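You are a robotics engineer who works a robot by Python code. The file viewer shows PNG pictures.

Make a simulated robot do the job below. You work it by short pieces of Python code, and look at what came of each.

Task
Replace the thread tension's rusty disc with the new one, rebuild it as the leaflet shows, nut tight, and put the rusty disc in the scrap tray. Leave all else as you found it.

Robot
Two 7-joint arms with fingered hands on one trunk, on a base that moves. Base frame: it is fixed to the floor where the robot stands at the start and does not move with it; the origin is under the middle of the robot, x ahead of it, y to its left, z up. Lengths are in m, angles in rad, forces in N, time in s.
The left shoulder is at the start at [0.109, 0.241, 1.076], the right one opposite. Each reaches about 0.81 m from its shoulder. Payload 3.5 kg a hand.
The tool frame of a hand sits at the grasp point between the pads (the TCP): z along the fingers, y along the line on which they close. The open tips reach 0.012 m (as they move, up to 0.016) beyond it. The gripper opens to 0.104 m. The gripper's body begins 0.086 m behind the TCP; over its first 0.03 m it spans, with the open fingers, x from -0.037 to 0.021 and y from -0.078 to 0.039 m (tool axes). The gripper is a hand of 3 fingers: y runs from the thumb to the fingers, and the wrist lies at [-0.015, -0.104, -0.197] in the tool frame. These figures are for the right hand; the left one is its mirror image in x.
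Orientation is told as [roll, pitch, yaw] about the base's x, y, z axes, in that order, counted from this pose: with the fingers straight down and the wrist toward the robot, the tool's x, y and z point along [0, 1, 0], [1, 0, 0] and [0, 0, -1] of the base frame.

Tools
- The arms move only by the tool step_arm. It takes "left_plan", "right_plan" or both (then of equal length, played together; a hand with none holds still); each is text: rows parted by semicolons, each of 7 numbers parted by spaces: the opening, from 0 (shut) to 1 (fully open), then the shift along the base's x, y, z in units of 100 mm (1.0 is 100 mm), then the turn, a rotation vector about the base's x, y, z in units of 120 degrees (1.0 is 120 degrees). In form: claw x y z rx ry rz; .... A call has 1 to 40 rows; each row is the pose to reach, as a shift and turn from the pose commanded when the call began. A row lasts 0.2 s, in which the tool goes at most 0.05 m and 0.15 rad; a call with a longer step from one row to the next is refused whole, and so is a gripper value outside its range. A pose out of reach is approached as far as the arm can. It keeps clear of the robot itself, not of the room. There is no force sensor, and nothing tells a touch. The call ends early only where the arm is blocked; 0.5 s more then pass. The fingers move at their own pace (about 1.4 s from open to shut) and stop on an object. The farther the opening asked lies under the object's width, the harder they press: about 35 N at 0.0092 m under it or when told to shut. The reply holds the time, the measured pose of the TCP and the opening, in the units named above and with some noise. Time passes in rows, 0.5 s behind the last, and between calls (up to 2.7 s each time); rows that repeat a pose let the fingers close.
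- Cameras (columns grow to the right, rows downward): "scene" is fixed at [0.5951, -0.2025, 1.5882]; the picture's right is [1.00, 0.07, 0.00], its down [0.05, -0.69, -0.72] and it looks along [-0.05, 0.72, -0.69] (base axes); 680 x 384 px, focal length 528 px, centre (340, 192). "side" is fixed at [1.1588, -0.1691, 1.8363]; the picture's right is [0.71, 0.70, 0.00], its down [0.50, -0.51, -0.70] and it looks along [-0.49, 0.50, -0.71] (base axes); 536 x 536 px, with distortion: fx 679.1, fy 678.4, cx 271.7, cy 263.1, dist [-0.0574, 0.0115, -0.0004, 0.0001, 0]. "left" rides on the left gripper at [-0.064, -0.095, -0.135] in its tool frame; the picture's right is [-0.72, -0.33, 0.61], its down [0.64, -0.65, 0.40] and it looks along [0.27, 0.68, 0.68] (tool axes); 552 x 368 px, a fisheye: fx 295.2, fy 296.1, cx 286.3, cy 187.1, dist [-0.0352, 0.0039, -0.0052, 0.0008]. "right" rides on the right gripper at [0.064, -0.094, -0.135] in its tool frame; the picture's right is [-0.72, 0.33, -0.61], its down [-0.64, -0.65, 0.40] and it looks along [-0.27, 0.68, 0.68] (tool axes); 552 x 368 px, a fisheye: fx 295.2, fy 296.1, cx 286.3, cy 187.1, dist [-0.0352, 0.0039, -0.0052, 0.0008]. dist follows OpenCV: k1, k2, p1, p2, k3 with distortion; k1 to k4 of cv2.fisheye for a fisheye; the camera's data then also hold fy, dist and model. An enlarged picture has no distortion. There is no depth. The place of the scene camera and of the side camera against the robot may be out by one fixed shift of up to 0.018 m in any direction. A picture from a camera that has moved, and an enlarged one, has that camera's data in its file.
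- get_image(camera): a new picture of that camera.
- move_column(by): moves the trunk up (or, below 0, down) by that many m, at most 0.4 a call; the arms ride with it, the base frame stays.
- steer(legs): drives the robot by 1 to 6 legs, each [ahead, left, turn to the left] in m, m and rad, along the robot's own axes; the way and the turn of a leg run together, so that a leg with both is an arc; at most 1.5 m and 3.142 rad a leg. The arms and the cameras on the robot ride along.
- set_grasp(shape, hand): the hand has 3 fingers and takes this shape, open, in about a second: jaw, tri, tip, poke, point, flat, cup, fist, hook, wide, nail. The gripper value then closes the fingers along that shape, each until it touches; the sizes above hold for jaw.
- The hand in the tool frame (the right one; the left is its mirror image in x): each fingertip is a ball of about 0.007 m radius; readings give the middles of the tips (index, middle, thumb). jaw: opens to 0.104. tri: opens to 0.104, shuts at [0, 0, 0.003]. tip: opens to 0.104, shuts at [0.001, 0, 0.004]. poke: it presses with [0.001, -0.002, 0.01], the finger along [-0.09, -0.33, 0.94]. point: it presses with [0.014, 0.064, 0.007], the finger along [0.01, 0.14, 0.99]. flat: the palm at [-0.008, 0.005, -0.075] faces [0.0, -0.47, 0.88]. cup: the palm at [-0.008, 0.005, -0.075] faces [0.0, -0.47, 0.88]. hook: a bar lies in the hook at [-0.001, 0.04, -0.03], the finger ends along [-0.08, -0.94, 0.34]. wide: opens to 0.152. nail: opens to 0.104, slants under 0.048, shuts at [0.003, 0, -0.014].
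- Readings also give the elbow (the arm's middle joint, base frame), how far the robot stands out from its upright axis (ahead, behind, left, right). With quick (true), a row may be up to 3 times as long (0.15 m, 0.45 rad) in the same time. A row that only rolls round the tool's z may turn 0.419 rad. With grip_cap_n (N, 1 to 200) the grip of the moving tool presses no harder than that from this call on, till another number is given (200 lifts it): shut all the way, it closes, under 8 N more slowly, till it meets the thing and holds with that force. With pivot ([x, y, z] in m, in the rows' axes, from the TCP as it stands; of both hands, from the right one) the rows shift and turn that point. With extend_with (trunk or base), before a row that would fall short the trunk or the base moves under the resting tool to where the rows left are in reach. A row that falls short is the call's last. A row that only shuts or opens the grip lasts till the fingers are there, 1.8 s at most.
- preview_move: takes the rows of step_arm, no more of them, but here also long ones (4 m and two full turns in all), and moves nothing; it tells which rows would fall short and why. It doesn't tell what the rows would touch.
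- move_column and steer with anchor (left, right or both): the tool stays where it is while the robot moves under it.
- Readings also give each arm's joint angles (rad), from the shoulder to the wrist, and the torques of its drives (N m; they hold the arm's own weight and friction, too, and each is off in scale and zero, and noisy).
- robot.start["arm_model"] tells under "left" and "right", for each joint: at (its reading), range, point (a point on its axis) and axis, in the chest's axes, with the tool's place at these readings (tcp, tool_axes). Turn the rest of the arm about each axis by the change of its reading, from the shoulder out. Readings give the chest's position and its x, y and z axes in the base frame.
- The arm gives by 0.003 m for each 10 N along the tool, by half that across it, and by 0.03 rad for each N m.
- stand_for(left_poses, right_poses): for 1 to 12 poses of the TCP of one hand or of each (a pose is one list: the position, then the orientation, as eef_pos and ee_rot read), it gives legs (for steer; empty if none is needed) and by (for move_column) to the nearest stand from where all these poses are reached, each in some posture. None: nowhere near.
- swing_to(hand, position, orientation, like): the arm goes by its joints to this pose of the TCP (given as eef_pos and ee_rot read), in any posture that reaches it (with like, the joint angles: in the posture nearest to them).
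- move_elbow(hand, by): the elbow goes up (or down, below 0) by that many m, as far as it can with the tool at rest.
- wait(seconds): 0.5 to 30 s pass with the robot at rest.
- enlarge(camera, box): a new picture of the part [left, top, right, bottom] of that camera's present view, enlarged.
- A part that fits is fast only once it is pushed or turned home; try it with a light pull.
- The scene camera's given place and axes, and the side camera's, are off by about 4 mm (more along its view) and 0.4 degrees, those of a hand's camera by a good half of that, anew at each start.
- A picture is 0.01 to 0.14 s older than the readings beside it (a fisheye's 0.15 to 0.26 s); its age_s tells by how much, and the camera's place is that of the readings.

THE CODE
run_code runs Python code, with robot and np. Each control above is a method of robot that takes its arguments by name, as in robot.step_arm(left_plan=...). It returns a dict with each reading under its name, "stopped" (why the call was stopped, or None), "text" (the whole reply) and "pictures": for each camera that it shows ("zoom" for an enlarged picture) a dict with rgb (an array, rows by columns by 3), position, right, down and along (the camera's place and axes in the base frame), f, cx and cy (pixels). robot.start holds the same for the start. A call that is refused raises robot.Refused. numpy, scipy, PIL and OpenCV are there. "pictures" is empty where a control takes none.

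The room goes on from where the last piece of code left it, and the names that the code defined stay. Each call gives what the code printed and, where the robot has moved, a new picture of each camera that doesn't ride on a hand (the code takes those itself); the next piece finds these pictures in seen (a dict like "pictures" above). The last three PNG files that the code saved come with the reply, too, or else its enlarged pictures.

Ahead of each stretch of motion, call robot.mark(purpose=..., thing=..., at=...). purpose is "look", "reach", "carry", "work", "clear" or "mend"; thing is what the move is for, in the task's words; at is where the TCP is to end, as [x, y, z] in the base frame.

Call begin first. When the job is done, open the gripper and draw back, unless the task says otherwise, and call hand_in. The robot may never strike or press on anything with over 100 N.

Request:
begin()

```text
The code runs in /workdir/runs/start0.
clock: 0.0
left_eef_pos: [0.3613, 0.459, 0.9806]
left_ee_rot: [0.0, -0.001, 0.0]
left_width: 0.1037
left_shape: jaw
left_fingertips: [[-0.0055, 0.058, 0.0023], [0.0103, 0.0587, 0.0047], [-0.0002, -0.0588, 0.0024]]
left_joint angles: [2.307, -0.15, 1.487, 2.283, 1.653, 1.717, 1.021]
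left_joint torques: [9.87, -1.96, -4.52, -2.91, 0.54, 0.21, -0.07]
left_elbow: [0.3729, 0.2264, 1.2177]
right_eef_pos: [0.4065, 0.0602, 1.1157]
right_ee_rot: [0.002, 0.0, 0.001]
right_width: 0.1034
right_shape: jaw
right_fingertips: [[0.0061, 0.0589, 0.0025], [-0.0106, 0.0585, 0.0045], [0.0002, -0.0597, 0.0022]]
right_joint angles: [2.311, -0.005, -1.171, 1.742, -1.669, 1.99, -1.447]
right_joint torques: [9.75, 2.78, 5.13, -1.65, -0.55, -0.04, 0.02]
right_elbow: [0.3702, -0.2134, 1.2271]
trunk travel left (down, up): [-0.175, 0.579]
robot x, y, heading: [0.0017, -0.002, 0.002]
stands out: [0.481, 0.24, 0.523, 0.302]
chest position: [0.0888, 0.0002, 1.0815]
chest axes: [[0.9685, 0.0, -0.2489], [0.0, 1.0, 0.0], [0.2489, 0.0, 0.9685]]
at 0 s; pictures: scene, side
```

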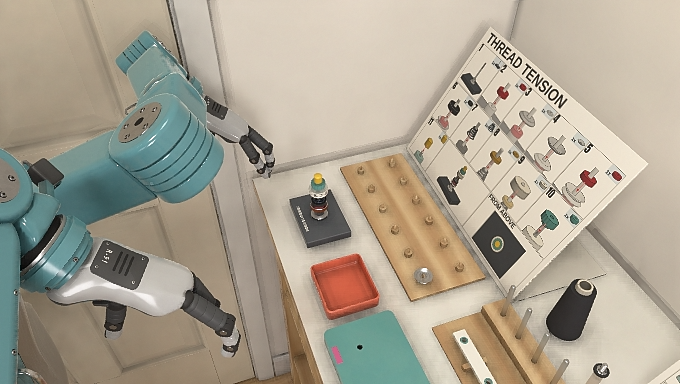

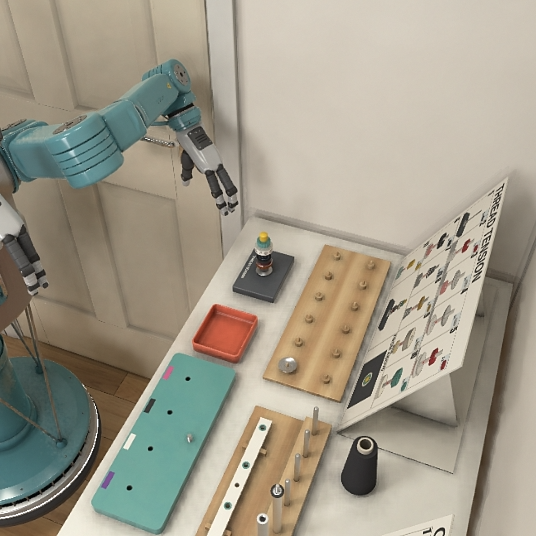

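```python
from PIL import Image
import numpy as np, cv2
def sv(r,name,key='zoom'):
    p=r['pictures'][key]; Image.fromarray(p['rgb'].astype(np.uint8)).save(name); return p
z1=sv(robot.enlarge(camera='scene',box=[400,20,660,310]),'a.png')
z2=sv(robot.enlarge(camera='scene',box=[280,160,370,255]),'b.png')
z3=sv(robot.enlarge(camera='side',box=[220,220,310,310]),'c.png')
print({k:(v if k!='rgb' else v.shape) for k,v in z1.items()})
print(robot.start.keys()); print(robot.start['arm_model'])
for k,p in robot.start['pictures'].items(): print(k,{kk:(v if kk!='rgb' else v.shape) for kk,v in p.items()})
```

```text
{'position': array([ 0.5951, -0.2025,  1.5882]), 'right': array([0.9977, 0.0673, 0.    ]), 'down': array([ 0.0466, -0.6914, -0.7209]), 'along': array([-0.0485,  0.7193, -0.693 ]), 'f': 698.5, 'cx': 229.8, 'cy': 227.8, 'age_s': 0.099, 'rgb': (384, 680, 3)}
dict_keys(['stopped', 'text', 'clock', 'left_eef_pos', 'left_ee_rot', 'left_width', 'left_shape', 'left_fingertips', 'left_joint angles', 'left_joint torques', 'left_elbow', 'right_eef_pos', 'right_ee_rot', 'right_width', 'right_shape', 'right_fingertips', 'right_joint angles', 'right_joint torques', 'right_elbow', 'trunk travel left (down, up)', 'robot x, y, heading', 'stands out', 'chest position', 'chest axes', 'pictures', 'arm_model'])
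{'left': {'at': [2.30802, -0.14957, 1.48789, 2.28237, 1.65318, 1.71828, 1.02172], 'range': [[-1.15192, 2.96706], [-0.40143, 2.56563], [-2.56563, 2.56563], [0.03491, 2.51327], [-2.86234, 2.86234], [-2.00713, 2.00713], [-3.00197, 3.00197]], 'point': [[0.02, 0.1735, 0.0], [0.02, 0.2405, 0.0], [0.0862, 0.227, 0.0601], [0.2423, 0.2239, 0.2051], [0.2204, 0.3143, 0.1948], [0.1377, 0.474, 0.1357], [0.1806, 0.474, 0.1014]], 'axis': [[0.0, -1.0, 0.0], [-0.6723, 0.0, 0.7403], [-0.732, 0.1491, -0.6648], [-0.6791, -0.0819, 0.7295], [0.4369, -0.8437, 0.312], [-0.532, -0.5221, -0.6666], [-0.7816, 0.0, 0.6238]], 'slides': [False, False, False, False, False, False, False], 'tcp': [0.2879, 0.4589, -0.0293], 'tool_axes': [[0.0, 1.0, -0.0001], [0.9686, 0.0001, 0.2488], [0.2488, -0.0001, -0.9686]]}, 'right': {'at': [2.31029, -0.00489, -1.17024, 1.74219, -1.66836, 1.98968, -1.4474], 'range': [[-1.15192, 2.96706], [-0.40143, 2.56563], [-2.56563, 2.56563], [0.03491, 2.51327], [-2.86234, 2.86234], [-2.00713, 2.00713], [-3.00197, 3.00197]], 'point': [[0.02, -0.1735, 0.0], [0.02, -0.2405, 0.0], [0.0869, -0.2401, 0.061], [0.2352, -0.2126, 0.2114], [0.2202, -0.1272, 0.2467], [0.1467, 0.0445, 0.2781], [0.1897, 0.0445, 0.2438]], 'axis': [[0.0, -1.0, 0.0], [0.6739, 0.0, -0.7388], [0.7388, 0.0049, 0.6739], [-0.6192, -0.3899, 0.6816], [-0.3882, 0.9065, 0.1659], [-0.619, -0.1232, -0.7756], [0.7816, 0.0001, -0.6238]], 'slides': [False, False, False, False, False, False, False], 'tcp': [0.297, 0.0596, 0.113], 'tool_axes': [[-0.0001, 1.0, -0.0001], [0.9686, 0.0001, 0.2488], [0.2488, 0.0, -0.9686]]}}
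scene {'position': array([ 0.5951, -0.2025,  1.5882]), 'right': array([0.9977, 0.0673, 0.    ]), 'down': array([ 0.0466, -0.6914, -0.7209]), 'along': array([-0.0485,  0.7193, -0.693 ]), 'f': 527.5, 'cx': 340.0, 'cy': 192.0, 'age_s': 0.099, 'rgb': (384, 680, 3)}
right {'position': array([0.3105, 0.1232, 1.2514]), 'right': array([ 0.3267, -0.7197,  0.6125]), 'down': array([-0.6529, -0.6405, -0.4043]), 'along': array([ 0.6833, -0.2679, -0.6792]), 'f': 295.2, 'cx': 286.3, 'cy': 187.1, 'fy': 296.1, 'dist': array([-0.0352,  0.0039, -0.0052,  0.0008]), 'model': 'fisheye', 'age_s': 0.261, 'rgb': (368, 552, 3)}
left {'position': array([0.2655, 0.3949, 1.1151]), 'right': array([-0.3263, -0.7193, -0.6132]), 'down': array([-0.6525,  0.6408, -0.4045]), 'along': array([ 0.6839,  0.2682, -0.6784]), 'f': 295.2, 'cx': 286.3, 'cy': 187.1, 'fy': 296.1, 'dist': array([-0.0352,  0.0039, -0.0052,  0.0008]), 'model': 'fisheye', 'age_s': 0.22, 'rgb': (368, 552, 3)}
side {'position': array([ 1.1588, -0.1691,  1.8363]), 'right': array([0.7121, 0.7021, 0.    ]), 'down': array([ 0.5008, -0.5079, -0.7009]), 'along': array([-0.4921,  0.4991, -0.7133]), 'f': 679.1, 'cx': 271.7, 'cy': 263.1, 'fy': 678.4, 'dist': array([-0.0574,  0.0115, -0.0004,  0.0001,  0.    ]), 'model': 'radial', 'age_s': 0.082, 'rgb': (536, 536, 3)}
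at 0 s; pictures: a.png, b.png, c.png
```

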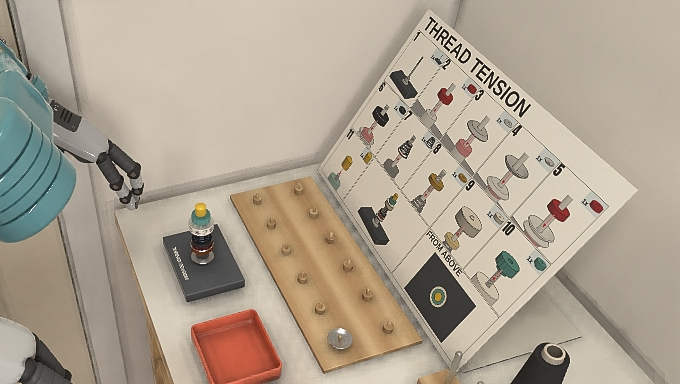

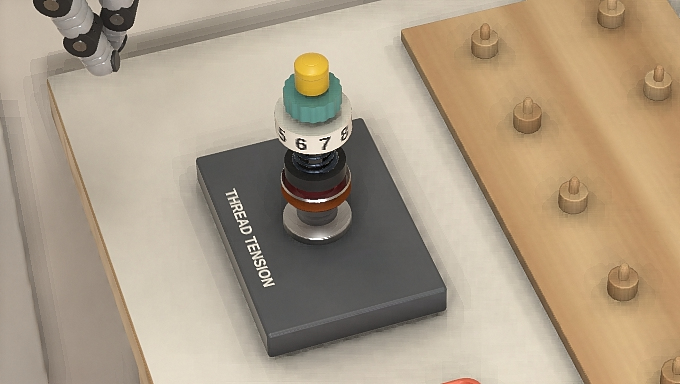

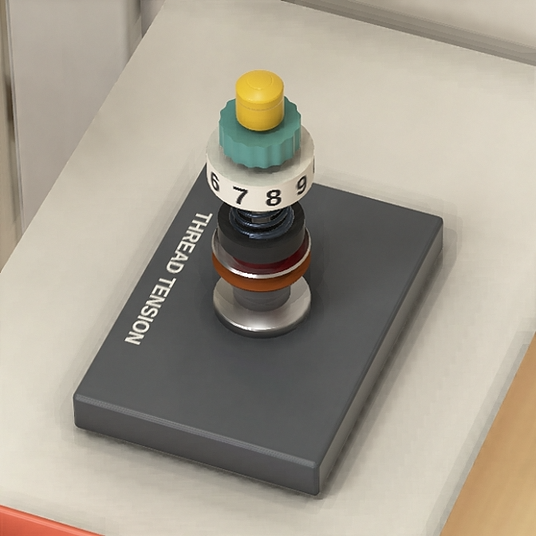

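```python
def proj(p,X):
    X=np.atleast_2d(np.array(X,float)); d=X-p['position']
    x=d@p['right'];y=d@p['down'];z=d@p['along']
    a=x/z;b=y/z
    fy=p.get('fy',p['f'])
    if p.get('model')=='fisheye':
        r=np.hypot(x,y);th=np.arctan2(r,z);k=p['dist']
        td=th*(1+k[0]*th**2+k[1]*th**4+k[2]*th**6+k[3]*th**8)
        a=x/np.maximum(r,1e-12)*td;b=y/np.maximum(r,1e-12)*td
    elif p.get('model')=='radial':
        k1,k2,p1,p2,k3=p['dist'];r2=a*a+b*b;s=1+k1*r2+k2*r2**2+k3*r2**3
        a,b=a*s+2*p1*a*b+p2*(r2+2*a*a),b*s+p1*(r2+2*b*b)+2*p2*a*b
    return np.stack([p['cx']+p['f']*a,p['cy']+fy*b],-1)
def ray(p,u,v):
    fy=p.get('fy',p['f'])
    K=np.array([[p['f'],0,p['cx']],[0,fy,p['cy']],[0,0,1.]])
    pt=np.array([[[u,v]]],float)
    if p.get('model')=='fisheye': a,b=cv2.fisheye.undistortPoints(pt,K,np.array(p['dist'],float))[0,0]
    elif p.get('model')=='radial': a,b=cv2.undistortPoints(pt,K,np.array(p['dist'],float))[0,0]
    else: a,b=(u-p['cx'])/p['f'],(v-p['cy'])/fy
    d=a*p['right']+b*p['down']+p['along'];return d/np.linalg.norm(d)
def tri(obs):
    A=np.zeros((3,3));b=np.zeros(3)
    for p,u,v in obs:
        d=ray(p,u,v);M=np.eye(3)-np.outer(d,d);A+=M;b+=M@p['position']
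    X=np.linalg.solve(A,b)
    res=[np.linalg.norm(np.cross(ray(p,u,v),X-p['position'])) for p,u,v in obs]
    return X,np.round(res,4)
def onz(p,u,v,z):
    d=ray(p,u,v);return p['position']+d*(z-p['position'][2])/d[2]
def zoom(cam,box,name=None):
    p=robot.enlarge(camera=cam,box=[int(round(b)) for b in box])['pictures']['zoom']
    if name: Image.fromarray(p['rgb'].astype(np.uint8)).save(name)
    return p
S0=robot.start['pictures']
sc,sd=S0['scene'],S0['side']
# leaflet corners
TL,r1=tri([(sc,491,26),(sd,506,177)]);TR,r2=tri([(sc,648,163),(sd,462,367)]);BR,r3=tri([(sc,507,298),(sd,339,432)])
print(TL,r1,TR,r2,BR,r3)
tiles=[]
for x in range(395,660,85):
    for y in range(15,310,50):
        tiles.append(zoom('scene',[x,y,min(x+113,680),y+64]))
def mosaic(tiles,O,ex,ey,W,H):
    uu,vv=np.meshgrid(np.arange(W),np.arange(H))
    X=O+uu.reshape(-1,1)/W*ex+vv.reshape(-1,1)/H*ey
    out=np.zeros((H,W,3));wt=np.zeros((H,W,1))
    for t in tiles:
        q=proj(t,X).reshape(H,W,2).astype(np.float32)
        im=cv2.remap(t['rgb'].astype(np.float32),q[...,0],q[...,1],cv2.INTER_LINEAR)
        h,w=t['rgb'].shape[:2]
        m=np.clip(np.minimum(np.minimum(q[...,0]-2,w-3-q[...,0]),np.minimum(q[...,1]-2,h-3-q[...,1])),0,30)[...,None]
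        out+=im*m;wt+=m
    return (out/np.maximum(wt,1e-6)).astype(np.uint8)
ex=TR-TL;ey=BR-TR
print(np.linalg.norm(ex),np.linalg.norm(ey))
M=mosaic(tiles,TL-0.03*ex-0.03*ey,ex*1.06,ey*1.06,1700,1300)
Image.fromarray(M).save('a.png')
```

```text
[0.81267958 0.73867571 1.13230143] [0.0029 0.0029] [0.97351397 0.36634393 1.12333892] [0.0014 0.0014] [0.83437611 0.31585955 0.86415824] [0.0013 0.0013]
0.4056833499651487 0.2984671608156267
at 0 s; pictures: a.png
```

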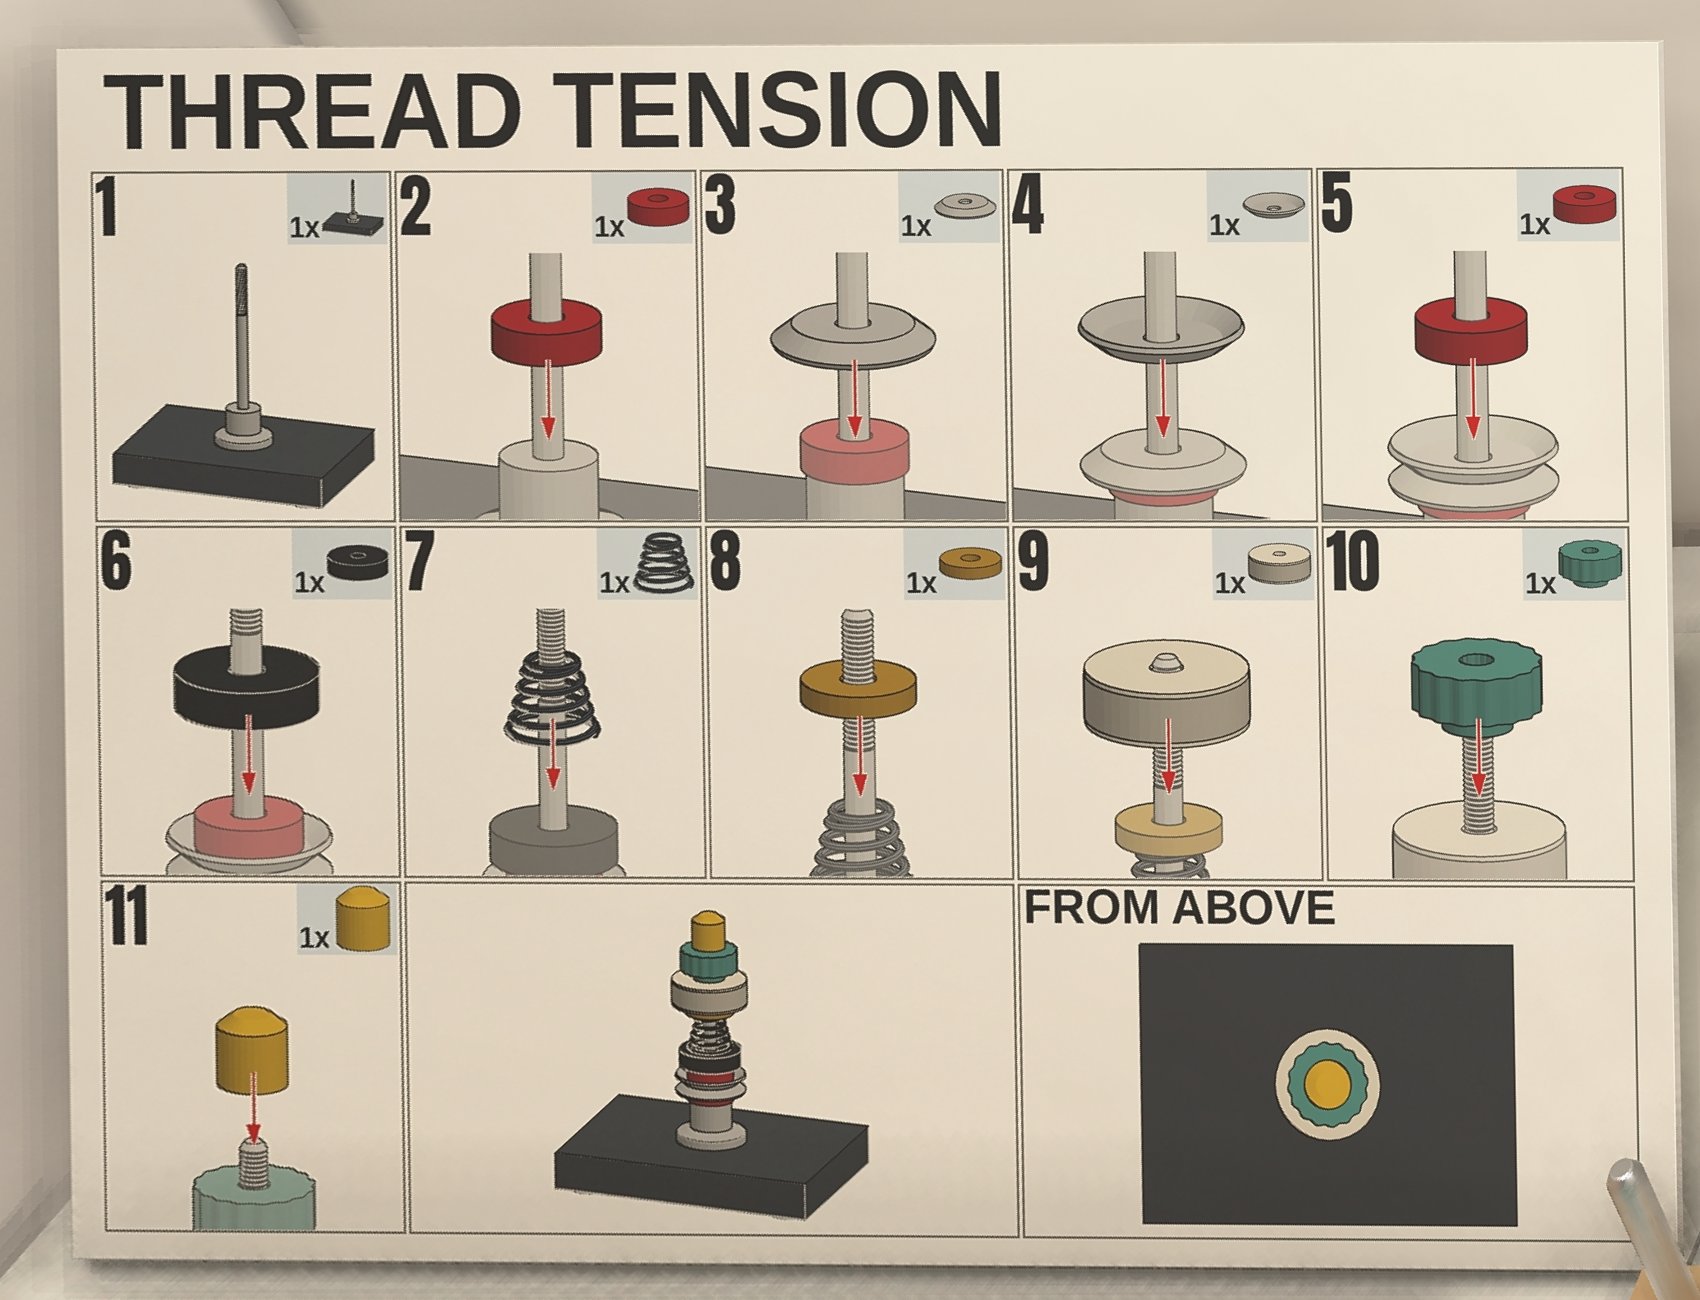

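```python
def up(p,s=2):
    return cv2.resize(p['rgb'].astype(np.uint8),None,fx=s,fy=s,interpolation=cv2.INTER_CUBIC)
def grid(p,box=None,s=2,step=20):
    im=p['rgb'].astype(np.uint8)
    h,w=im.shape[:2]
    if box is None: box=[0,0,w,h]
    l,t,r,b=[int(v) for v in box]
    l=max(l,0);t=max(t,0);r=min(r,w);b=min(b,h)
    o=cv2.resize(im[t:b,l:r],None,fx=s,fy=s,interpolation=cv2.INTER_CUBIC).copy()
    for x in range((l//step+1)*step,r,step):
        X=int((x-l+.5)*s);cv2.line(o,(X,0),(X,8),(0,0,255),1);cv2.putText(o,str(x),(X-12,20),0,0.35,(0,0,255),1)
    for y in range((t//step+1)*step,b,step):
        Y=int((y-t+.5)*s);cv2.line(o,(0,Y),(8,Y),(0,0,255),1);cv2.putText(o,str(y),(10,Y+4),0,0.35,(0,0,255),1)
    return o
def hcat(ims):
    H=max(i.shape[0] for i in ims)
    return np.hstack([np.pad(i,((0,H-i.shape[0]),(0,4),(0,0))) for i in ims])
def save(im,n): Image.fromarray(im).save(n)
zs=zoom('scene',[295,168,345,226]); zd=zoom('side',[235,225,293,283])
save(hcat([grid(zs,[230,0,450,384],3),grid(zd,[130,0,400,536],2)]),'a.png')
ns=zoom('scene',[400,255,446,295]); nd=zoom('side',[265,342,311,388])
save(hcat([grid(ns,[230,90,450,300],3),grid(nd,[130,130,400,400],3)]),'b.png')
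print(zs['f'],zd['f'],ns['f'],nd['f'])
save(hcat([S0['left']['rgb'].astype(np.uint8),S0['right']['rgb'].astype(np.uint8)]),'c.png')
```

```text
3492.5 6264.4 5064.2 7861.5
at 0 s; pictures: a.png, b.png, c.png
```

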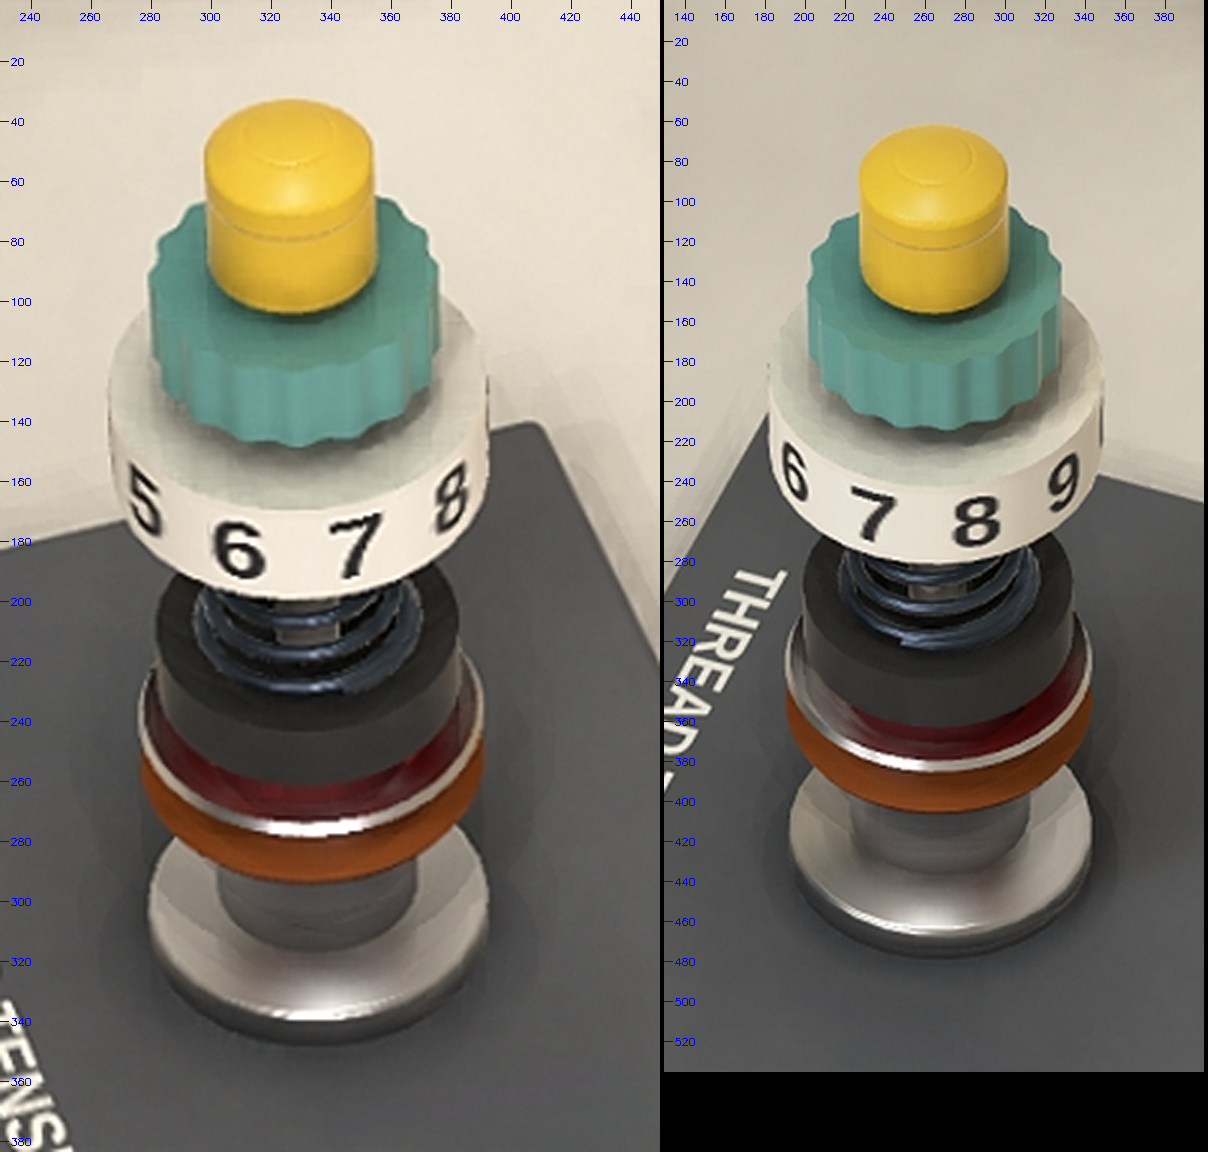

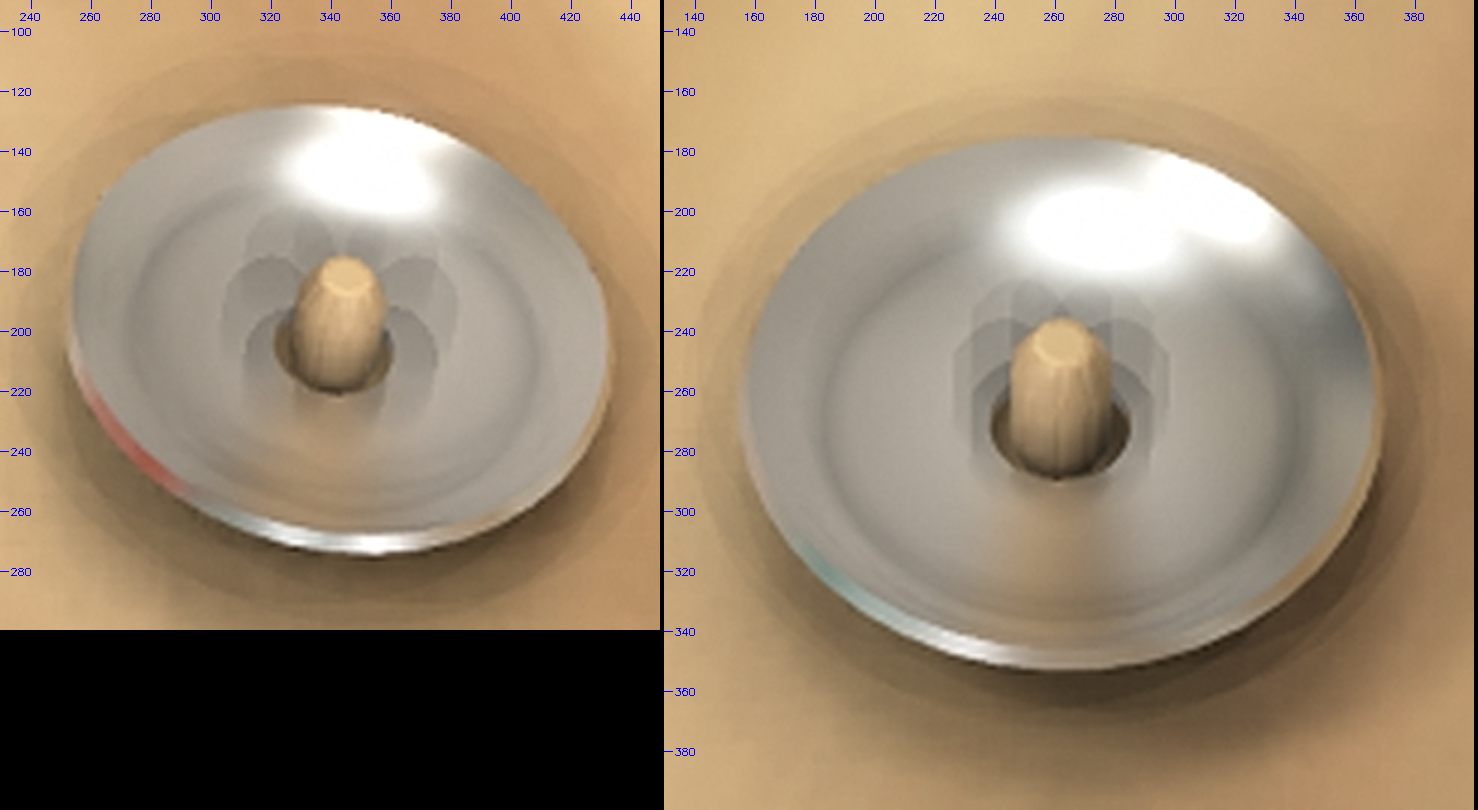

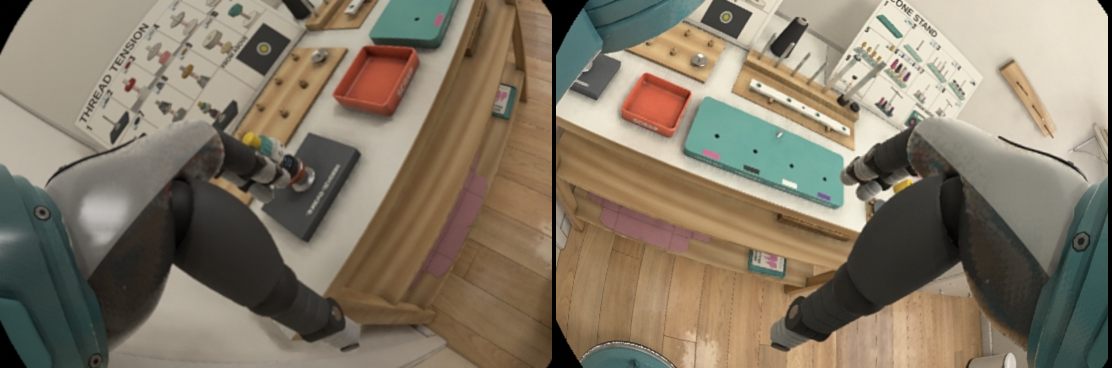

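```python
b1=zoom('scene',[335,145,475,230]); b2=zoom('scene',[355,215,495,300])
d1=zoom('side',[290,235,400,345]); d2=zoom('side',[255,300,365,410])
save(np.vstack([grid(b1,s=2),grid(b2,s=2)]),'a.png')
save(hcat([grid(d1,s=2),grid(d2,s=2)]),'b.png')
lz=zoom('left',[220,40,430,250])
save(grid(lz,s=3),'c.png')
r=robot.get_image(camera='left');print(r.keys());print(r['text'])
```

```text
dict_keys(['stopped', 'text', 'taken', 'pictures'])
taken
at 0 s; pictures: a.png, c.png
```

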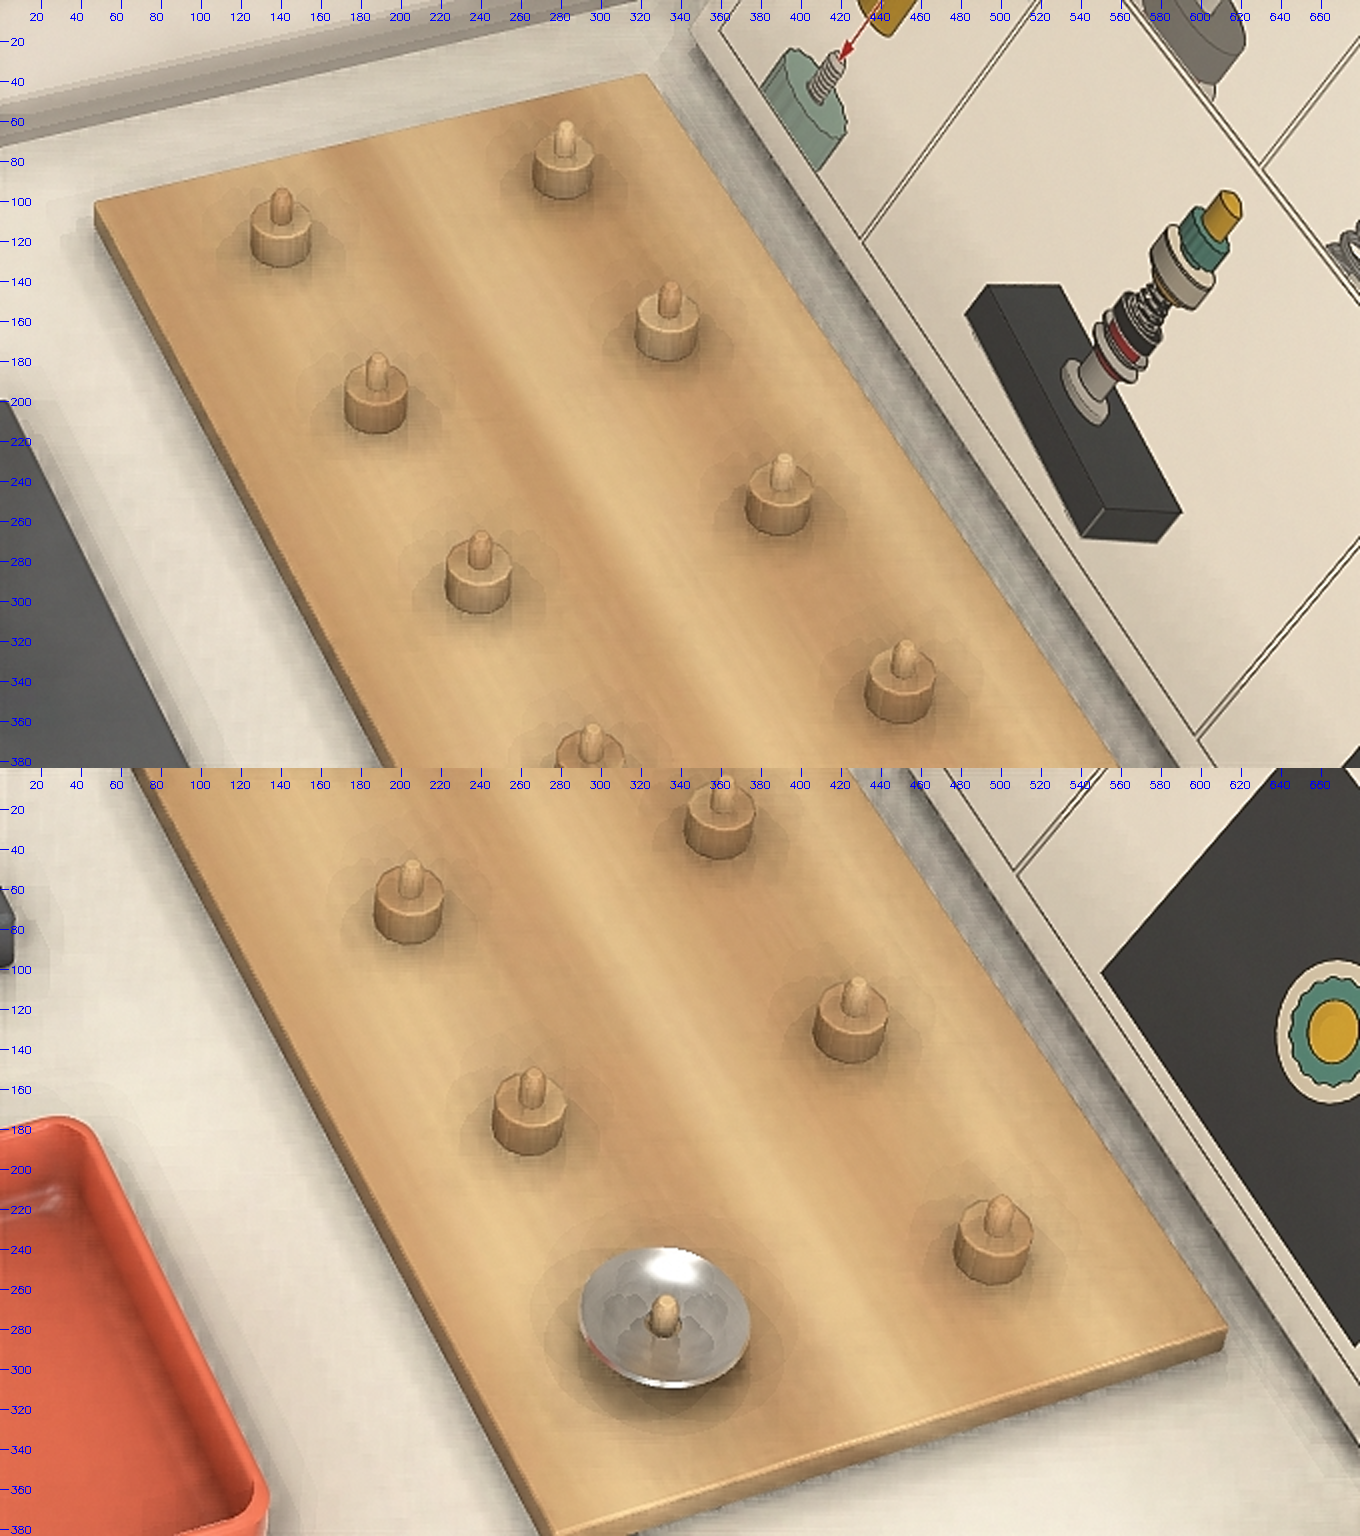

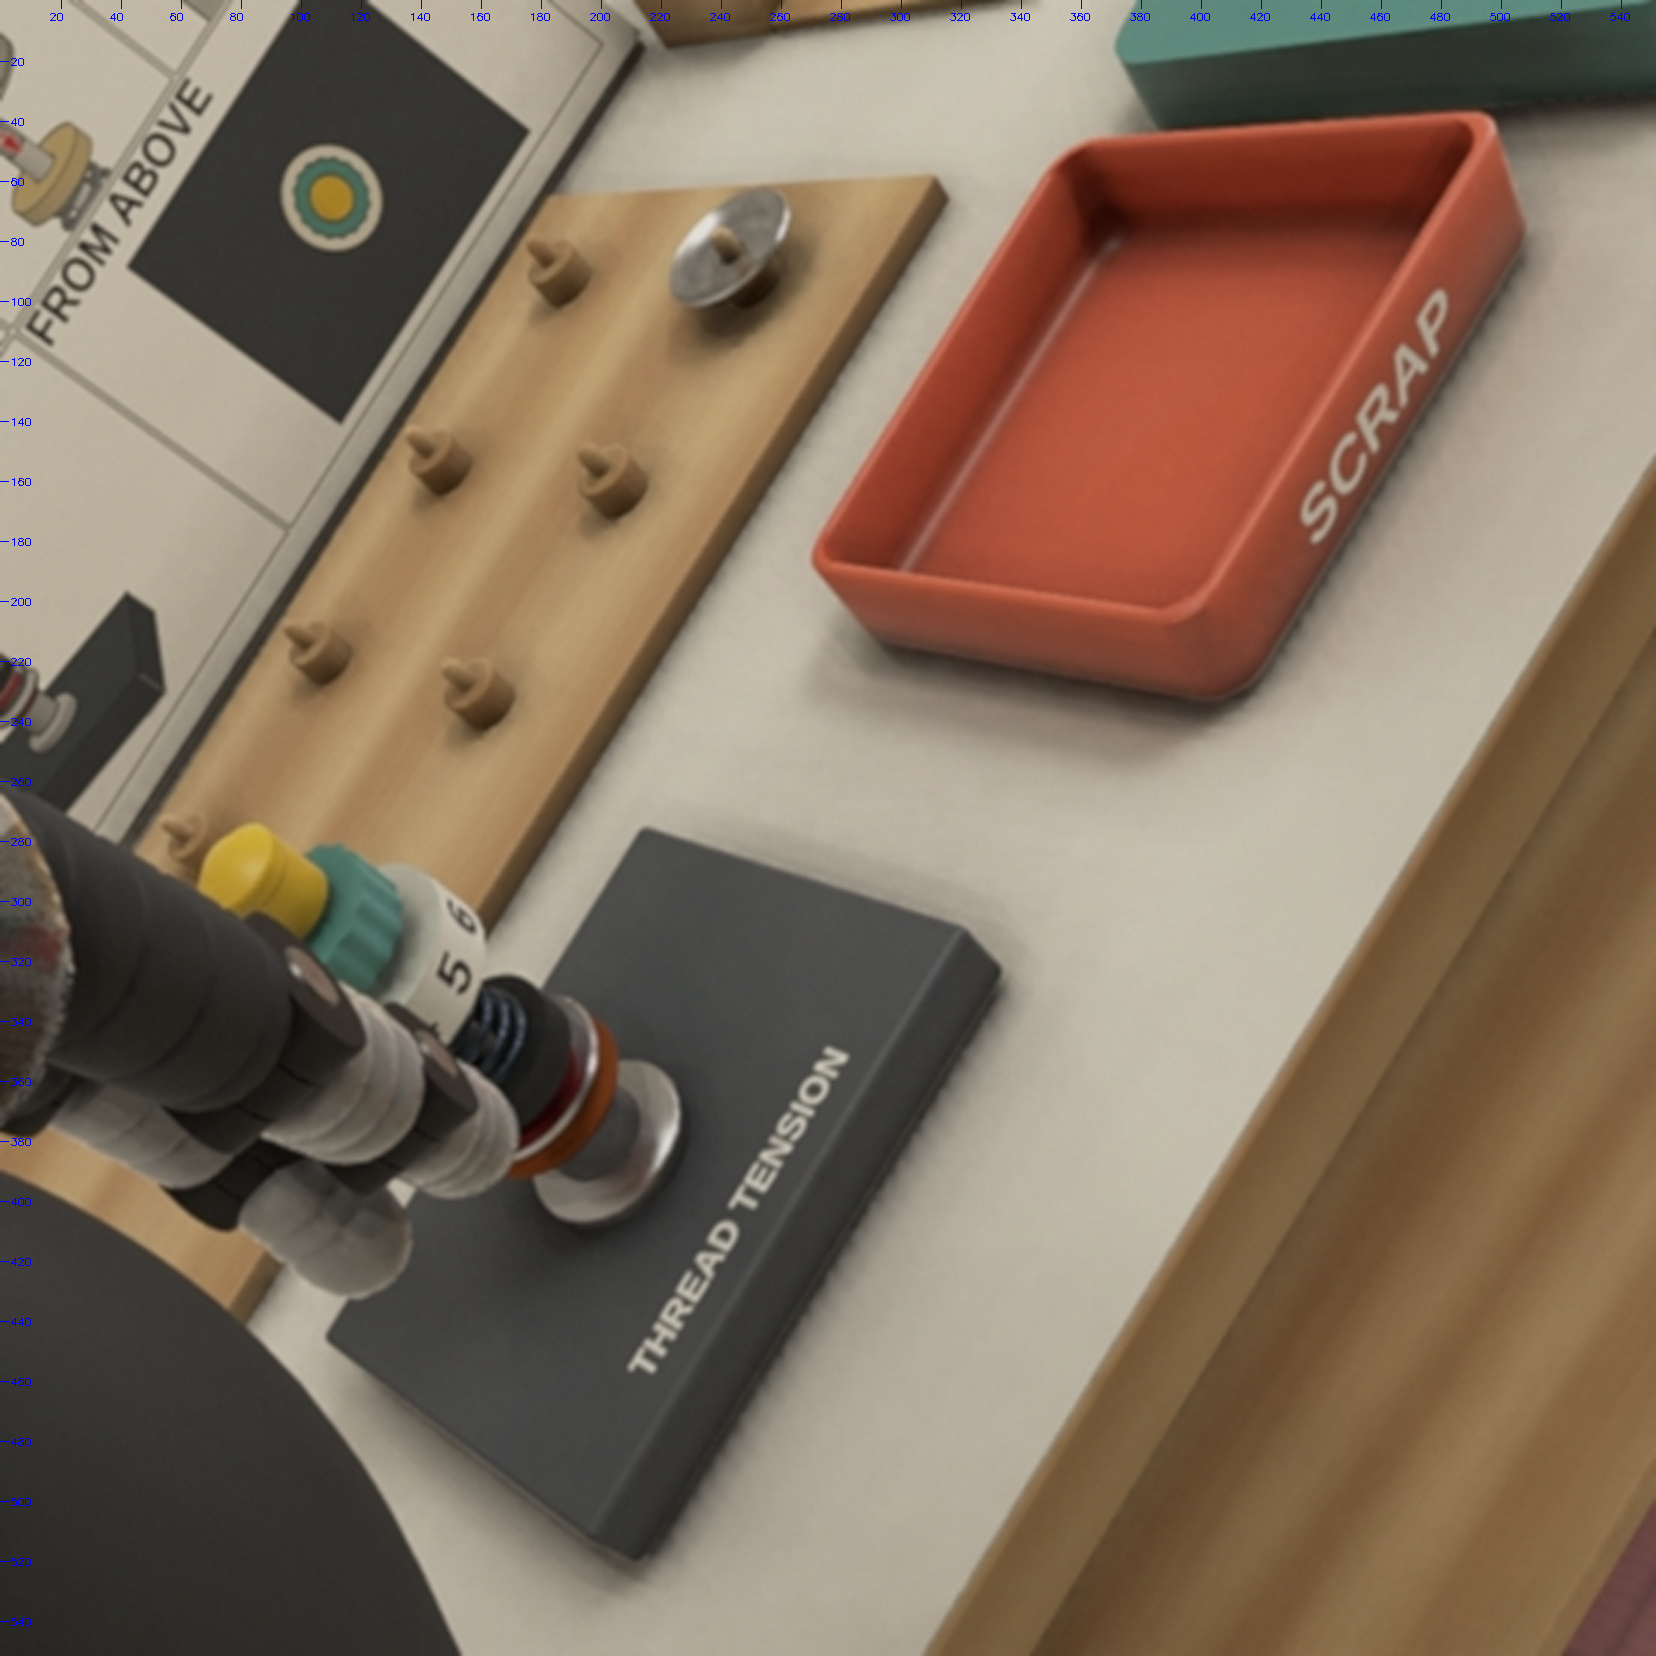

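View /workdir/runs/start0/b.png

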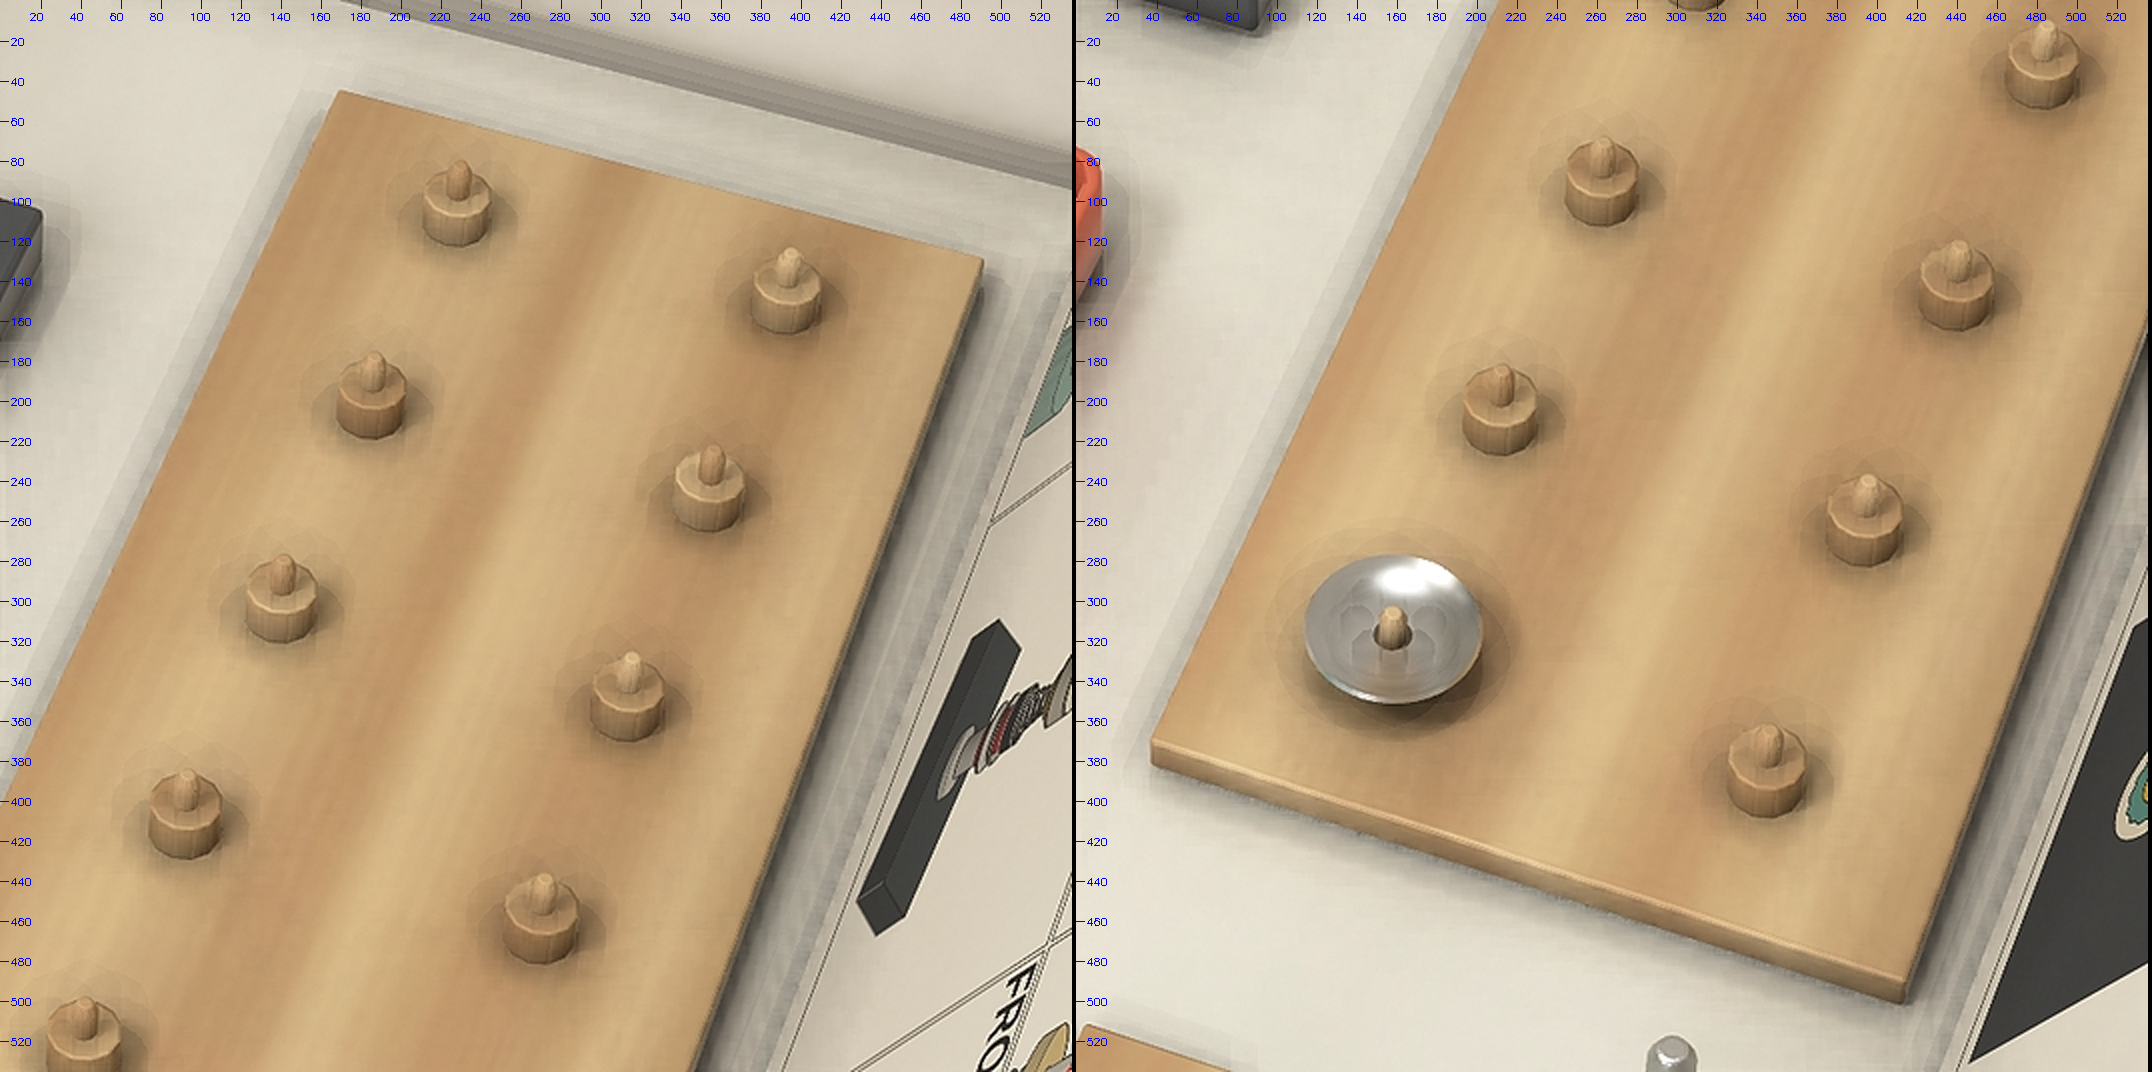

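```python
for i in range(4):
    p=robot.get_image(camera='left')['pictures']['left'];print(p['position'],p['along'],p['right'])
print(lz['position'],lz['along'],lz['f'],lz['cx'],lz['cy'])
def D(p,X,Y,s,ox=0,oy=0): return (p,X/s-0.5+ox,Y/s-0.5+oy)
OBS={}
def add(n,o,cam): OBS.setdefault(n,[]).append((cam,)+o)
for n,(x,y) in dict(N0=(282,192),F0=(566,125),N1=(378,356),F1=(671,285),N2=(481,535),F2=(785,458),N3=(593,728),F3=(906,644),bNf=(95,203),bFf=(644,74)).items(): add(n,D(b1,x,y,2),'scene')
for n,(x,y) in dict(N4=(533,1072),N5=(666,1301),F4=(858,982),F5=(1002,1200),bFn=(1226,1328)).items(): add(n,D(b2,x,y-768,2),'scene')
for n,(x,y) in dict(N0=(460,165),F0=(791,253),N1=(375,357),F1=(713,450),N2=(283,559),F2=(632,657),N3=(187,774),F3=(545,879),bNf=(339,91),bFf=(982,259)).items(): add(n,D(d1,x,y,2),'side')
for n,(x,y) in dict(N4=(1501,369),N5=(1393,612),F4=(1869,480),F5=(1770,729),bFn=(1904,983),bNn=(1152,739)).items(): add(n,D(d2,x-1076,y,2),'side')
for n,(x,y) in dict(N5=(716,233),F5=(535,245),N4=(584,450),F4=(411,431),N3=(449,664),F3=(291,629),F2=(167,822),bNn=(935,177),bFn=(551,196)).items(): add(n,D(lz,x,y,3),'left')
add('cap',D(zs,289,135,3,230),'scene');add('cap',D(zd,933-664,158,2,130),'side')
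for n,o in OBS.items():
    print(n,*[np.round(v,4) for v in tri([x[1:] for x in o if x[0]!='left'] if len([x for x in o if x[0]!='left'])>1 else [x[1:] for x in o])], (np.round(tri([x[1:] for x in o])[1],4) if len(o)>2 else ''))
# fingertips
R0=np.array([[0,1,0],[1,0,0],[0,0,-1.]]).T
st=robot.start
ft=[np.array(st['left_eef_pos'])+R0@np.array(t) for t in st['left_fingertips']]
fr=[np.array(st['right_eef_pos'])+R0@np.array(t) for t in st['right_fingertips']]
print(proj(sc,ft),proj(sd,ft),proj(sc,fr),proj(sd,fr))
f1=zoom('scene',[235,135,295,195]);f2=zoom('side',[175,160,245,230])
def mark(p,pts,r=0.007):
    q=dict(p);im=p['rgb'].astype(np.uint8).copy()
    for X in pts:
        u,v=proj(p,X)[0];rr=r*p['f']/((X-p['position'])@p['along']);cv2.circle(im,(int(u),int(v)),int(rr),(255,0,0),1)
    q['rgb']=im;return q
save(hcat([grid(mark(f1,ft),[150,0,550,384],2),grid(mark(f2,ft),s=2)]),'a.png')
```

```text
[0.2655 0.3949 1.1151] [ 0.6839  0.2682 -0.6784] [-0.3263 -0.7193 -0.6132]
[0.2655 0.3949 1.1151] [ 0.6839  0.2682 -0.6784] [-0.3263 -0.7193 -0.6132]
[0.2655 0.3949 1.1151] [ 0.6839  0.2682 -0.6784] [-0.3263 -0.7193 -0.6132]
[0.2655 0.3949 1.1151] [ 0.6839  0.2682 -0.6784] [-0.3263 -0.7193 -0.6132]
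[0.2655 0.3949 1.1151] [ 0.6839  0.2682 -0.6784] 648.0 163.8 396.8
N0 [0.582  0.5992 0.8946] [0.0032 0.0032] 
F0 [0.6451 0.6276 0.8936] [0.0031 0.0031] 
N1 [0.6047 0.5472 0.8941] [0.0028 0.0028] 
F1 [0.6678 0.5751 0.8933] [0.0028 0.0028] 
N2 [0.6272 0.4947 0.8939] [0.0026 0.0026] 
F2 [0.6906 0.5229 0.893 ] [0.0028 0.0028] [0.0062 0.0065 0.0085]
N3 [0.6499 0.4426 0.8933] [0.0024 0.0024] [0.0063 0.0057 0.0084]
F3 [0.7131 0.4709 0.8922] [0.0024 0.0024] [0.0062 0.006  0.0084]
bNf [0.5395 0.6116 0.8781] [0.0033 0.0033] 
bFf [0.6646 0.668  0.8764] [0.0033 0.0033] 
N4 [0.6725 0.3904 0.8929] [0.0021 0.0021] [0.0064 0.0052 0.008 ]
N5 [0.6953 0.3382 0.8922] [0.0019 0.0019] [0.006  0.0046 0.0073]
F4 [0.7359 0.4188 0.8916] [0.0023 0.0023] [0.0058 0.0055 0.008 ]
F5 [0.7586 0.3663 0.8916] [0.002 0.002] [0.0064 0.0052 0.0082]
bFn [0.8016 0.3538 0.873 ] [0.0019 0.0019] [0.0054 0.0048 0.0075]
bNn [0.6664 0.3022 0.8613] [0.0044 0.0044] 
cap [0.5112 0.4657 0.9868] [0.0029 0.0029] 
[[263.33438092 179.10598301]
 [265.43638084 174.0133567 ]
 [196.98478195 174.01830876]] [[224.501104   218.20352851]
 [230.90776196 215.38693837]
 [186.65755212 189.51194135]] [[228.96498824 342.161311  ]
 [225.1419639  358.43702698]
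 [111.09840556 340.13740916]] [[ 44.2915192  290.73643461]
 [ 34.49075881 297.64708348]
 [ -0.83846726 252.21792495]]
at 0 s; pictures: a.png
```

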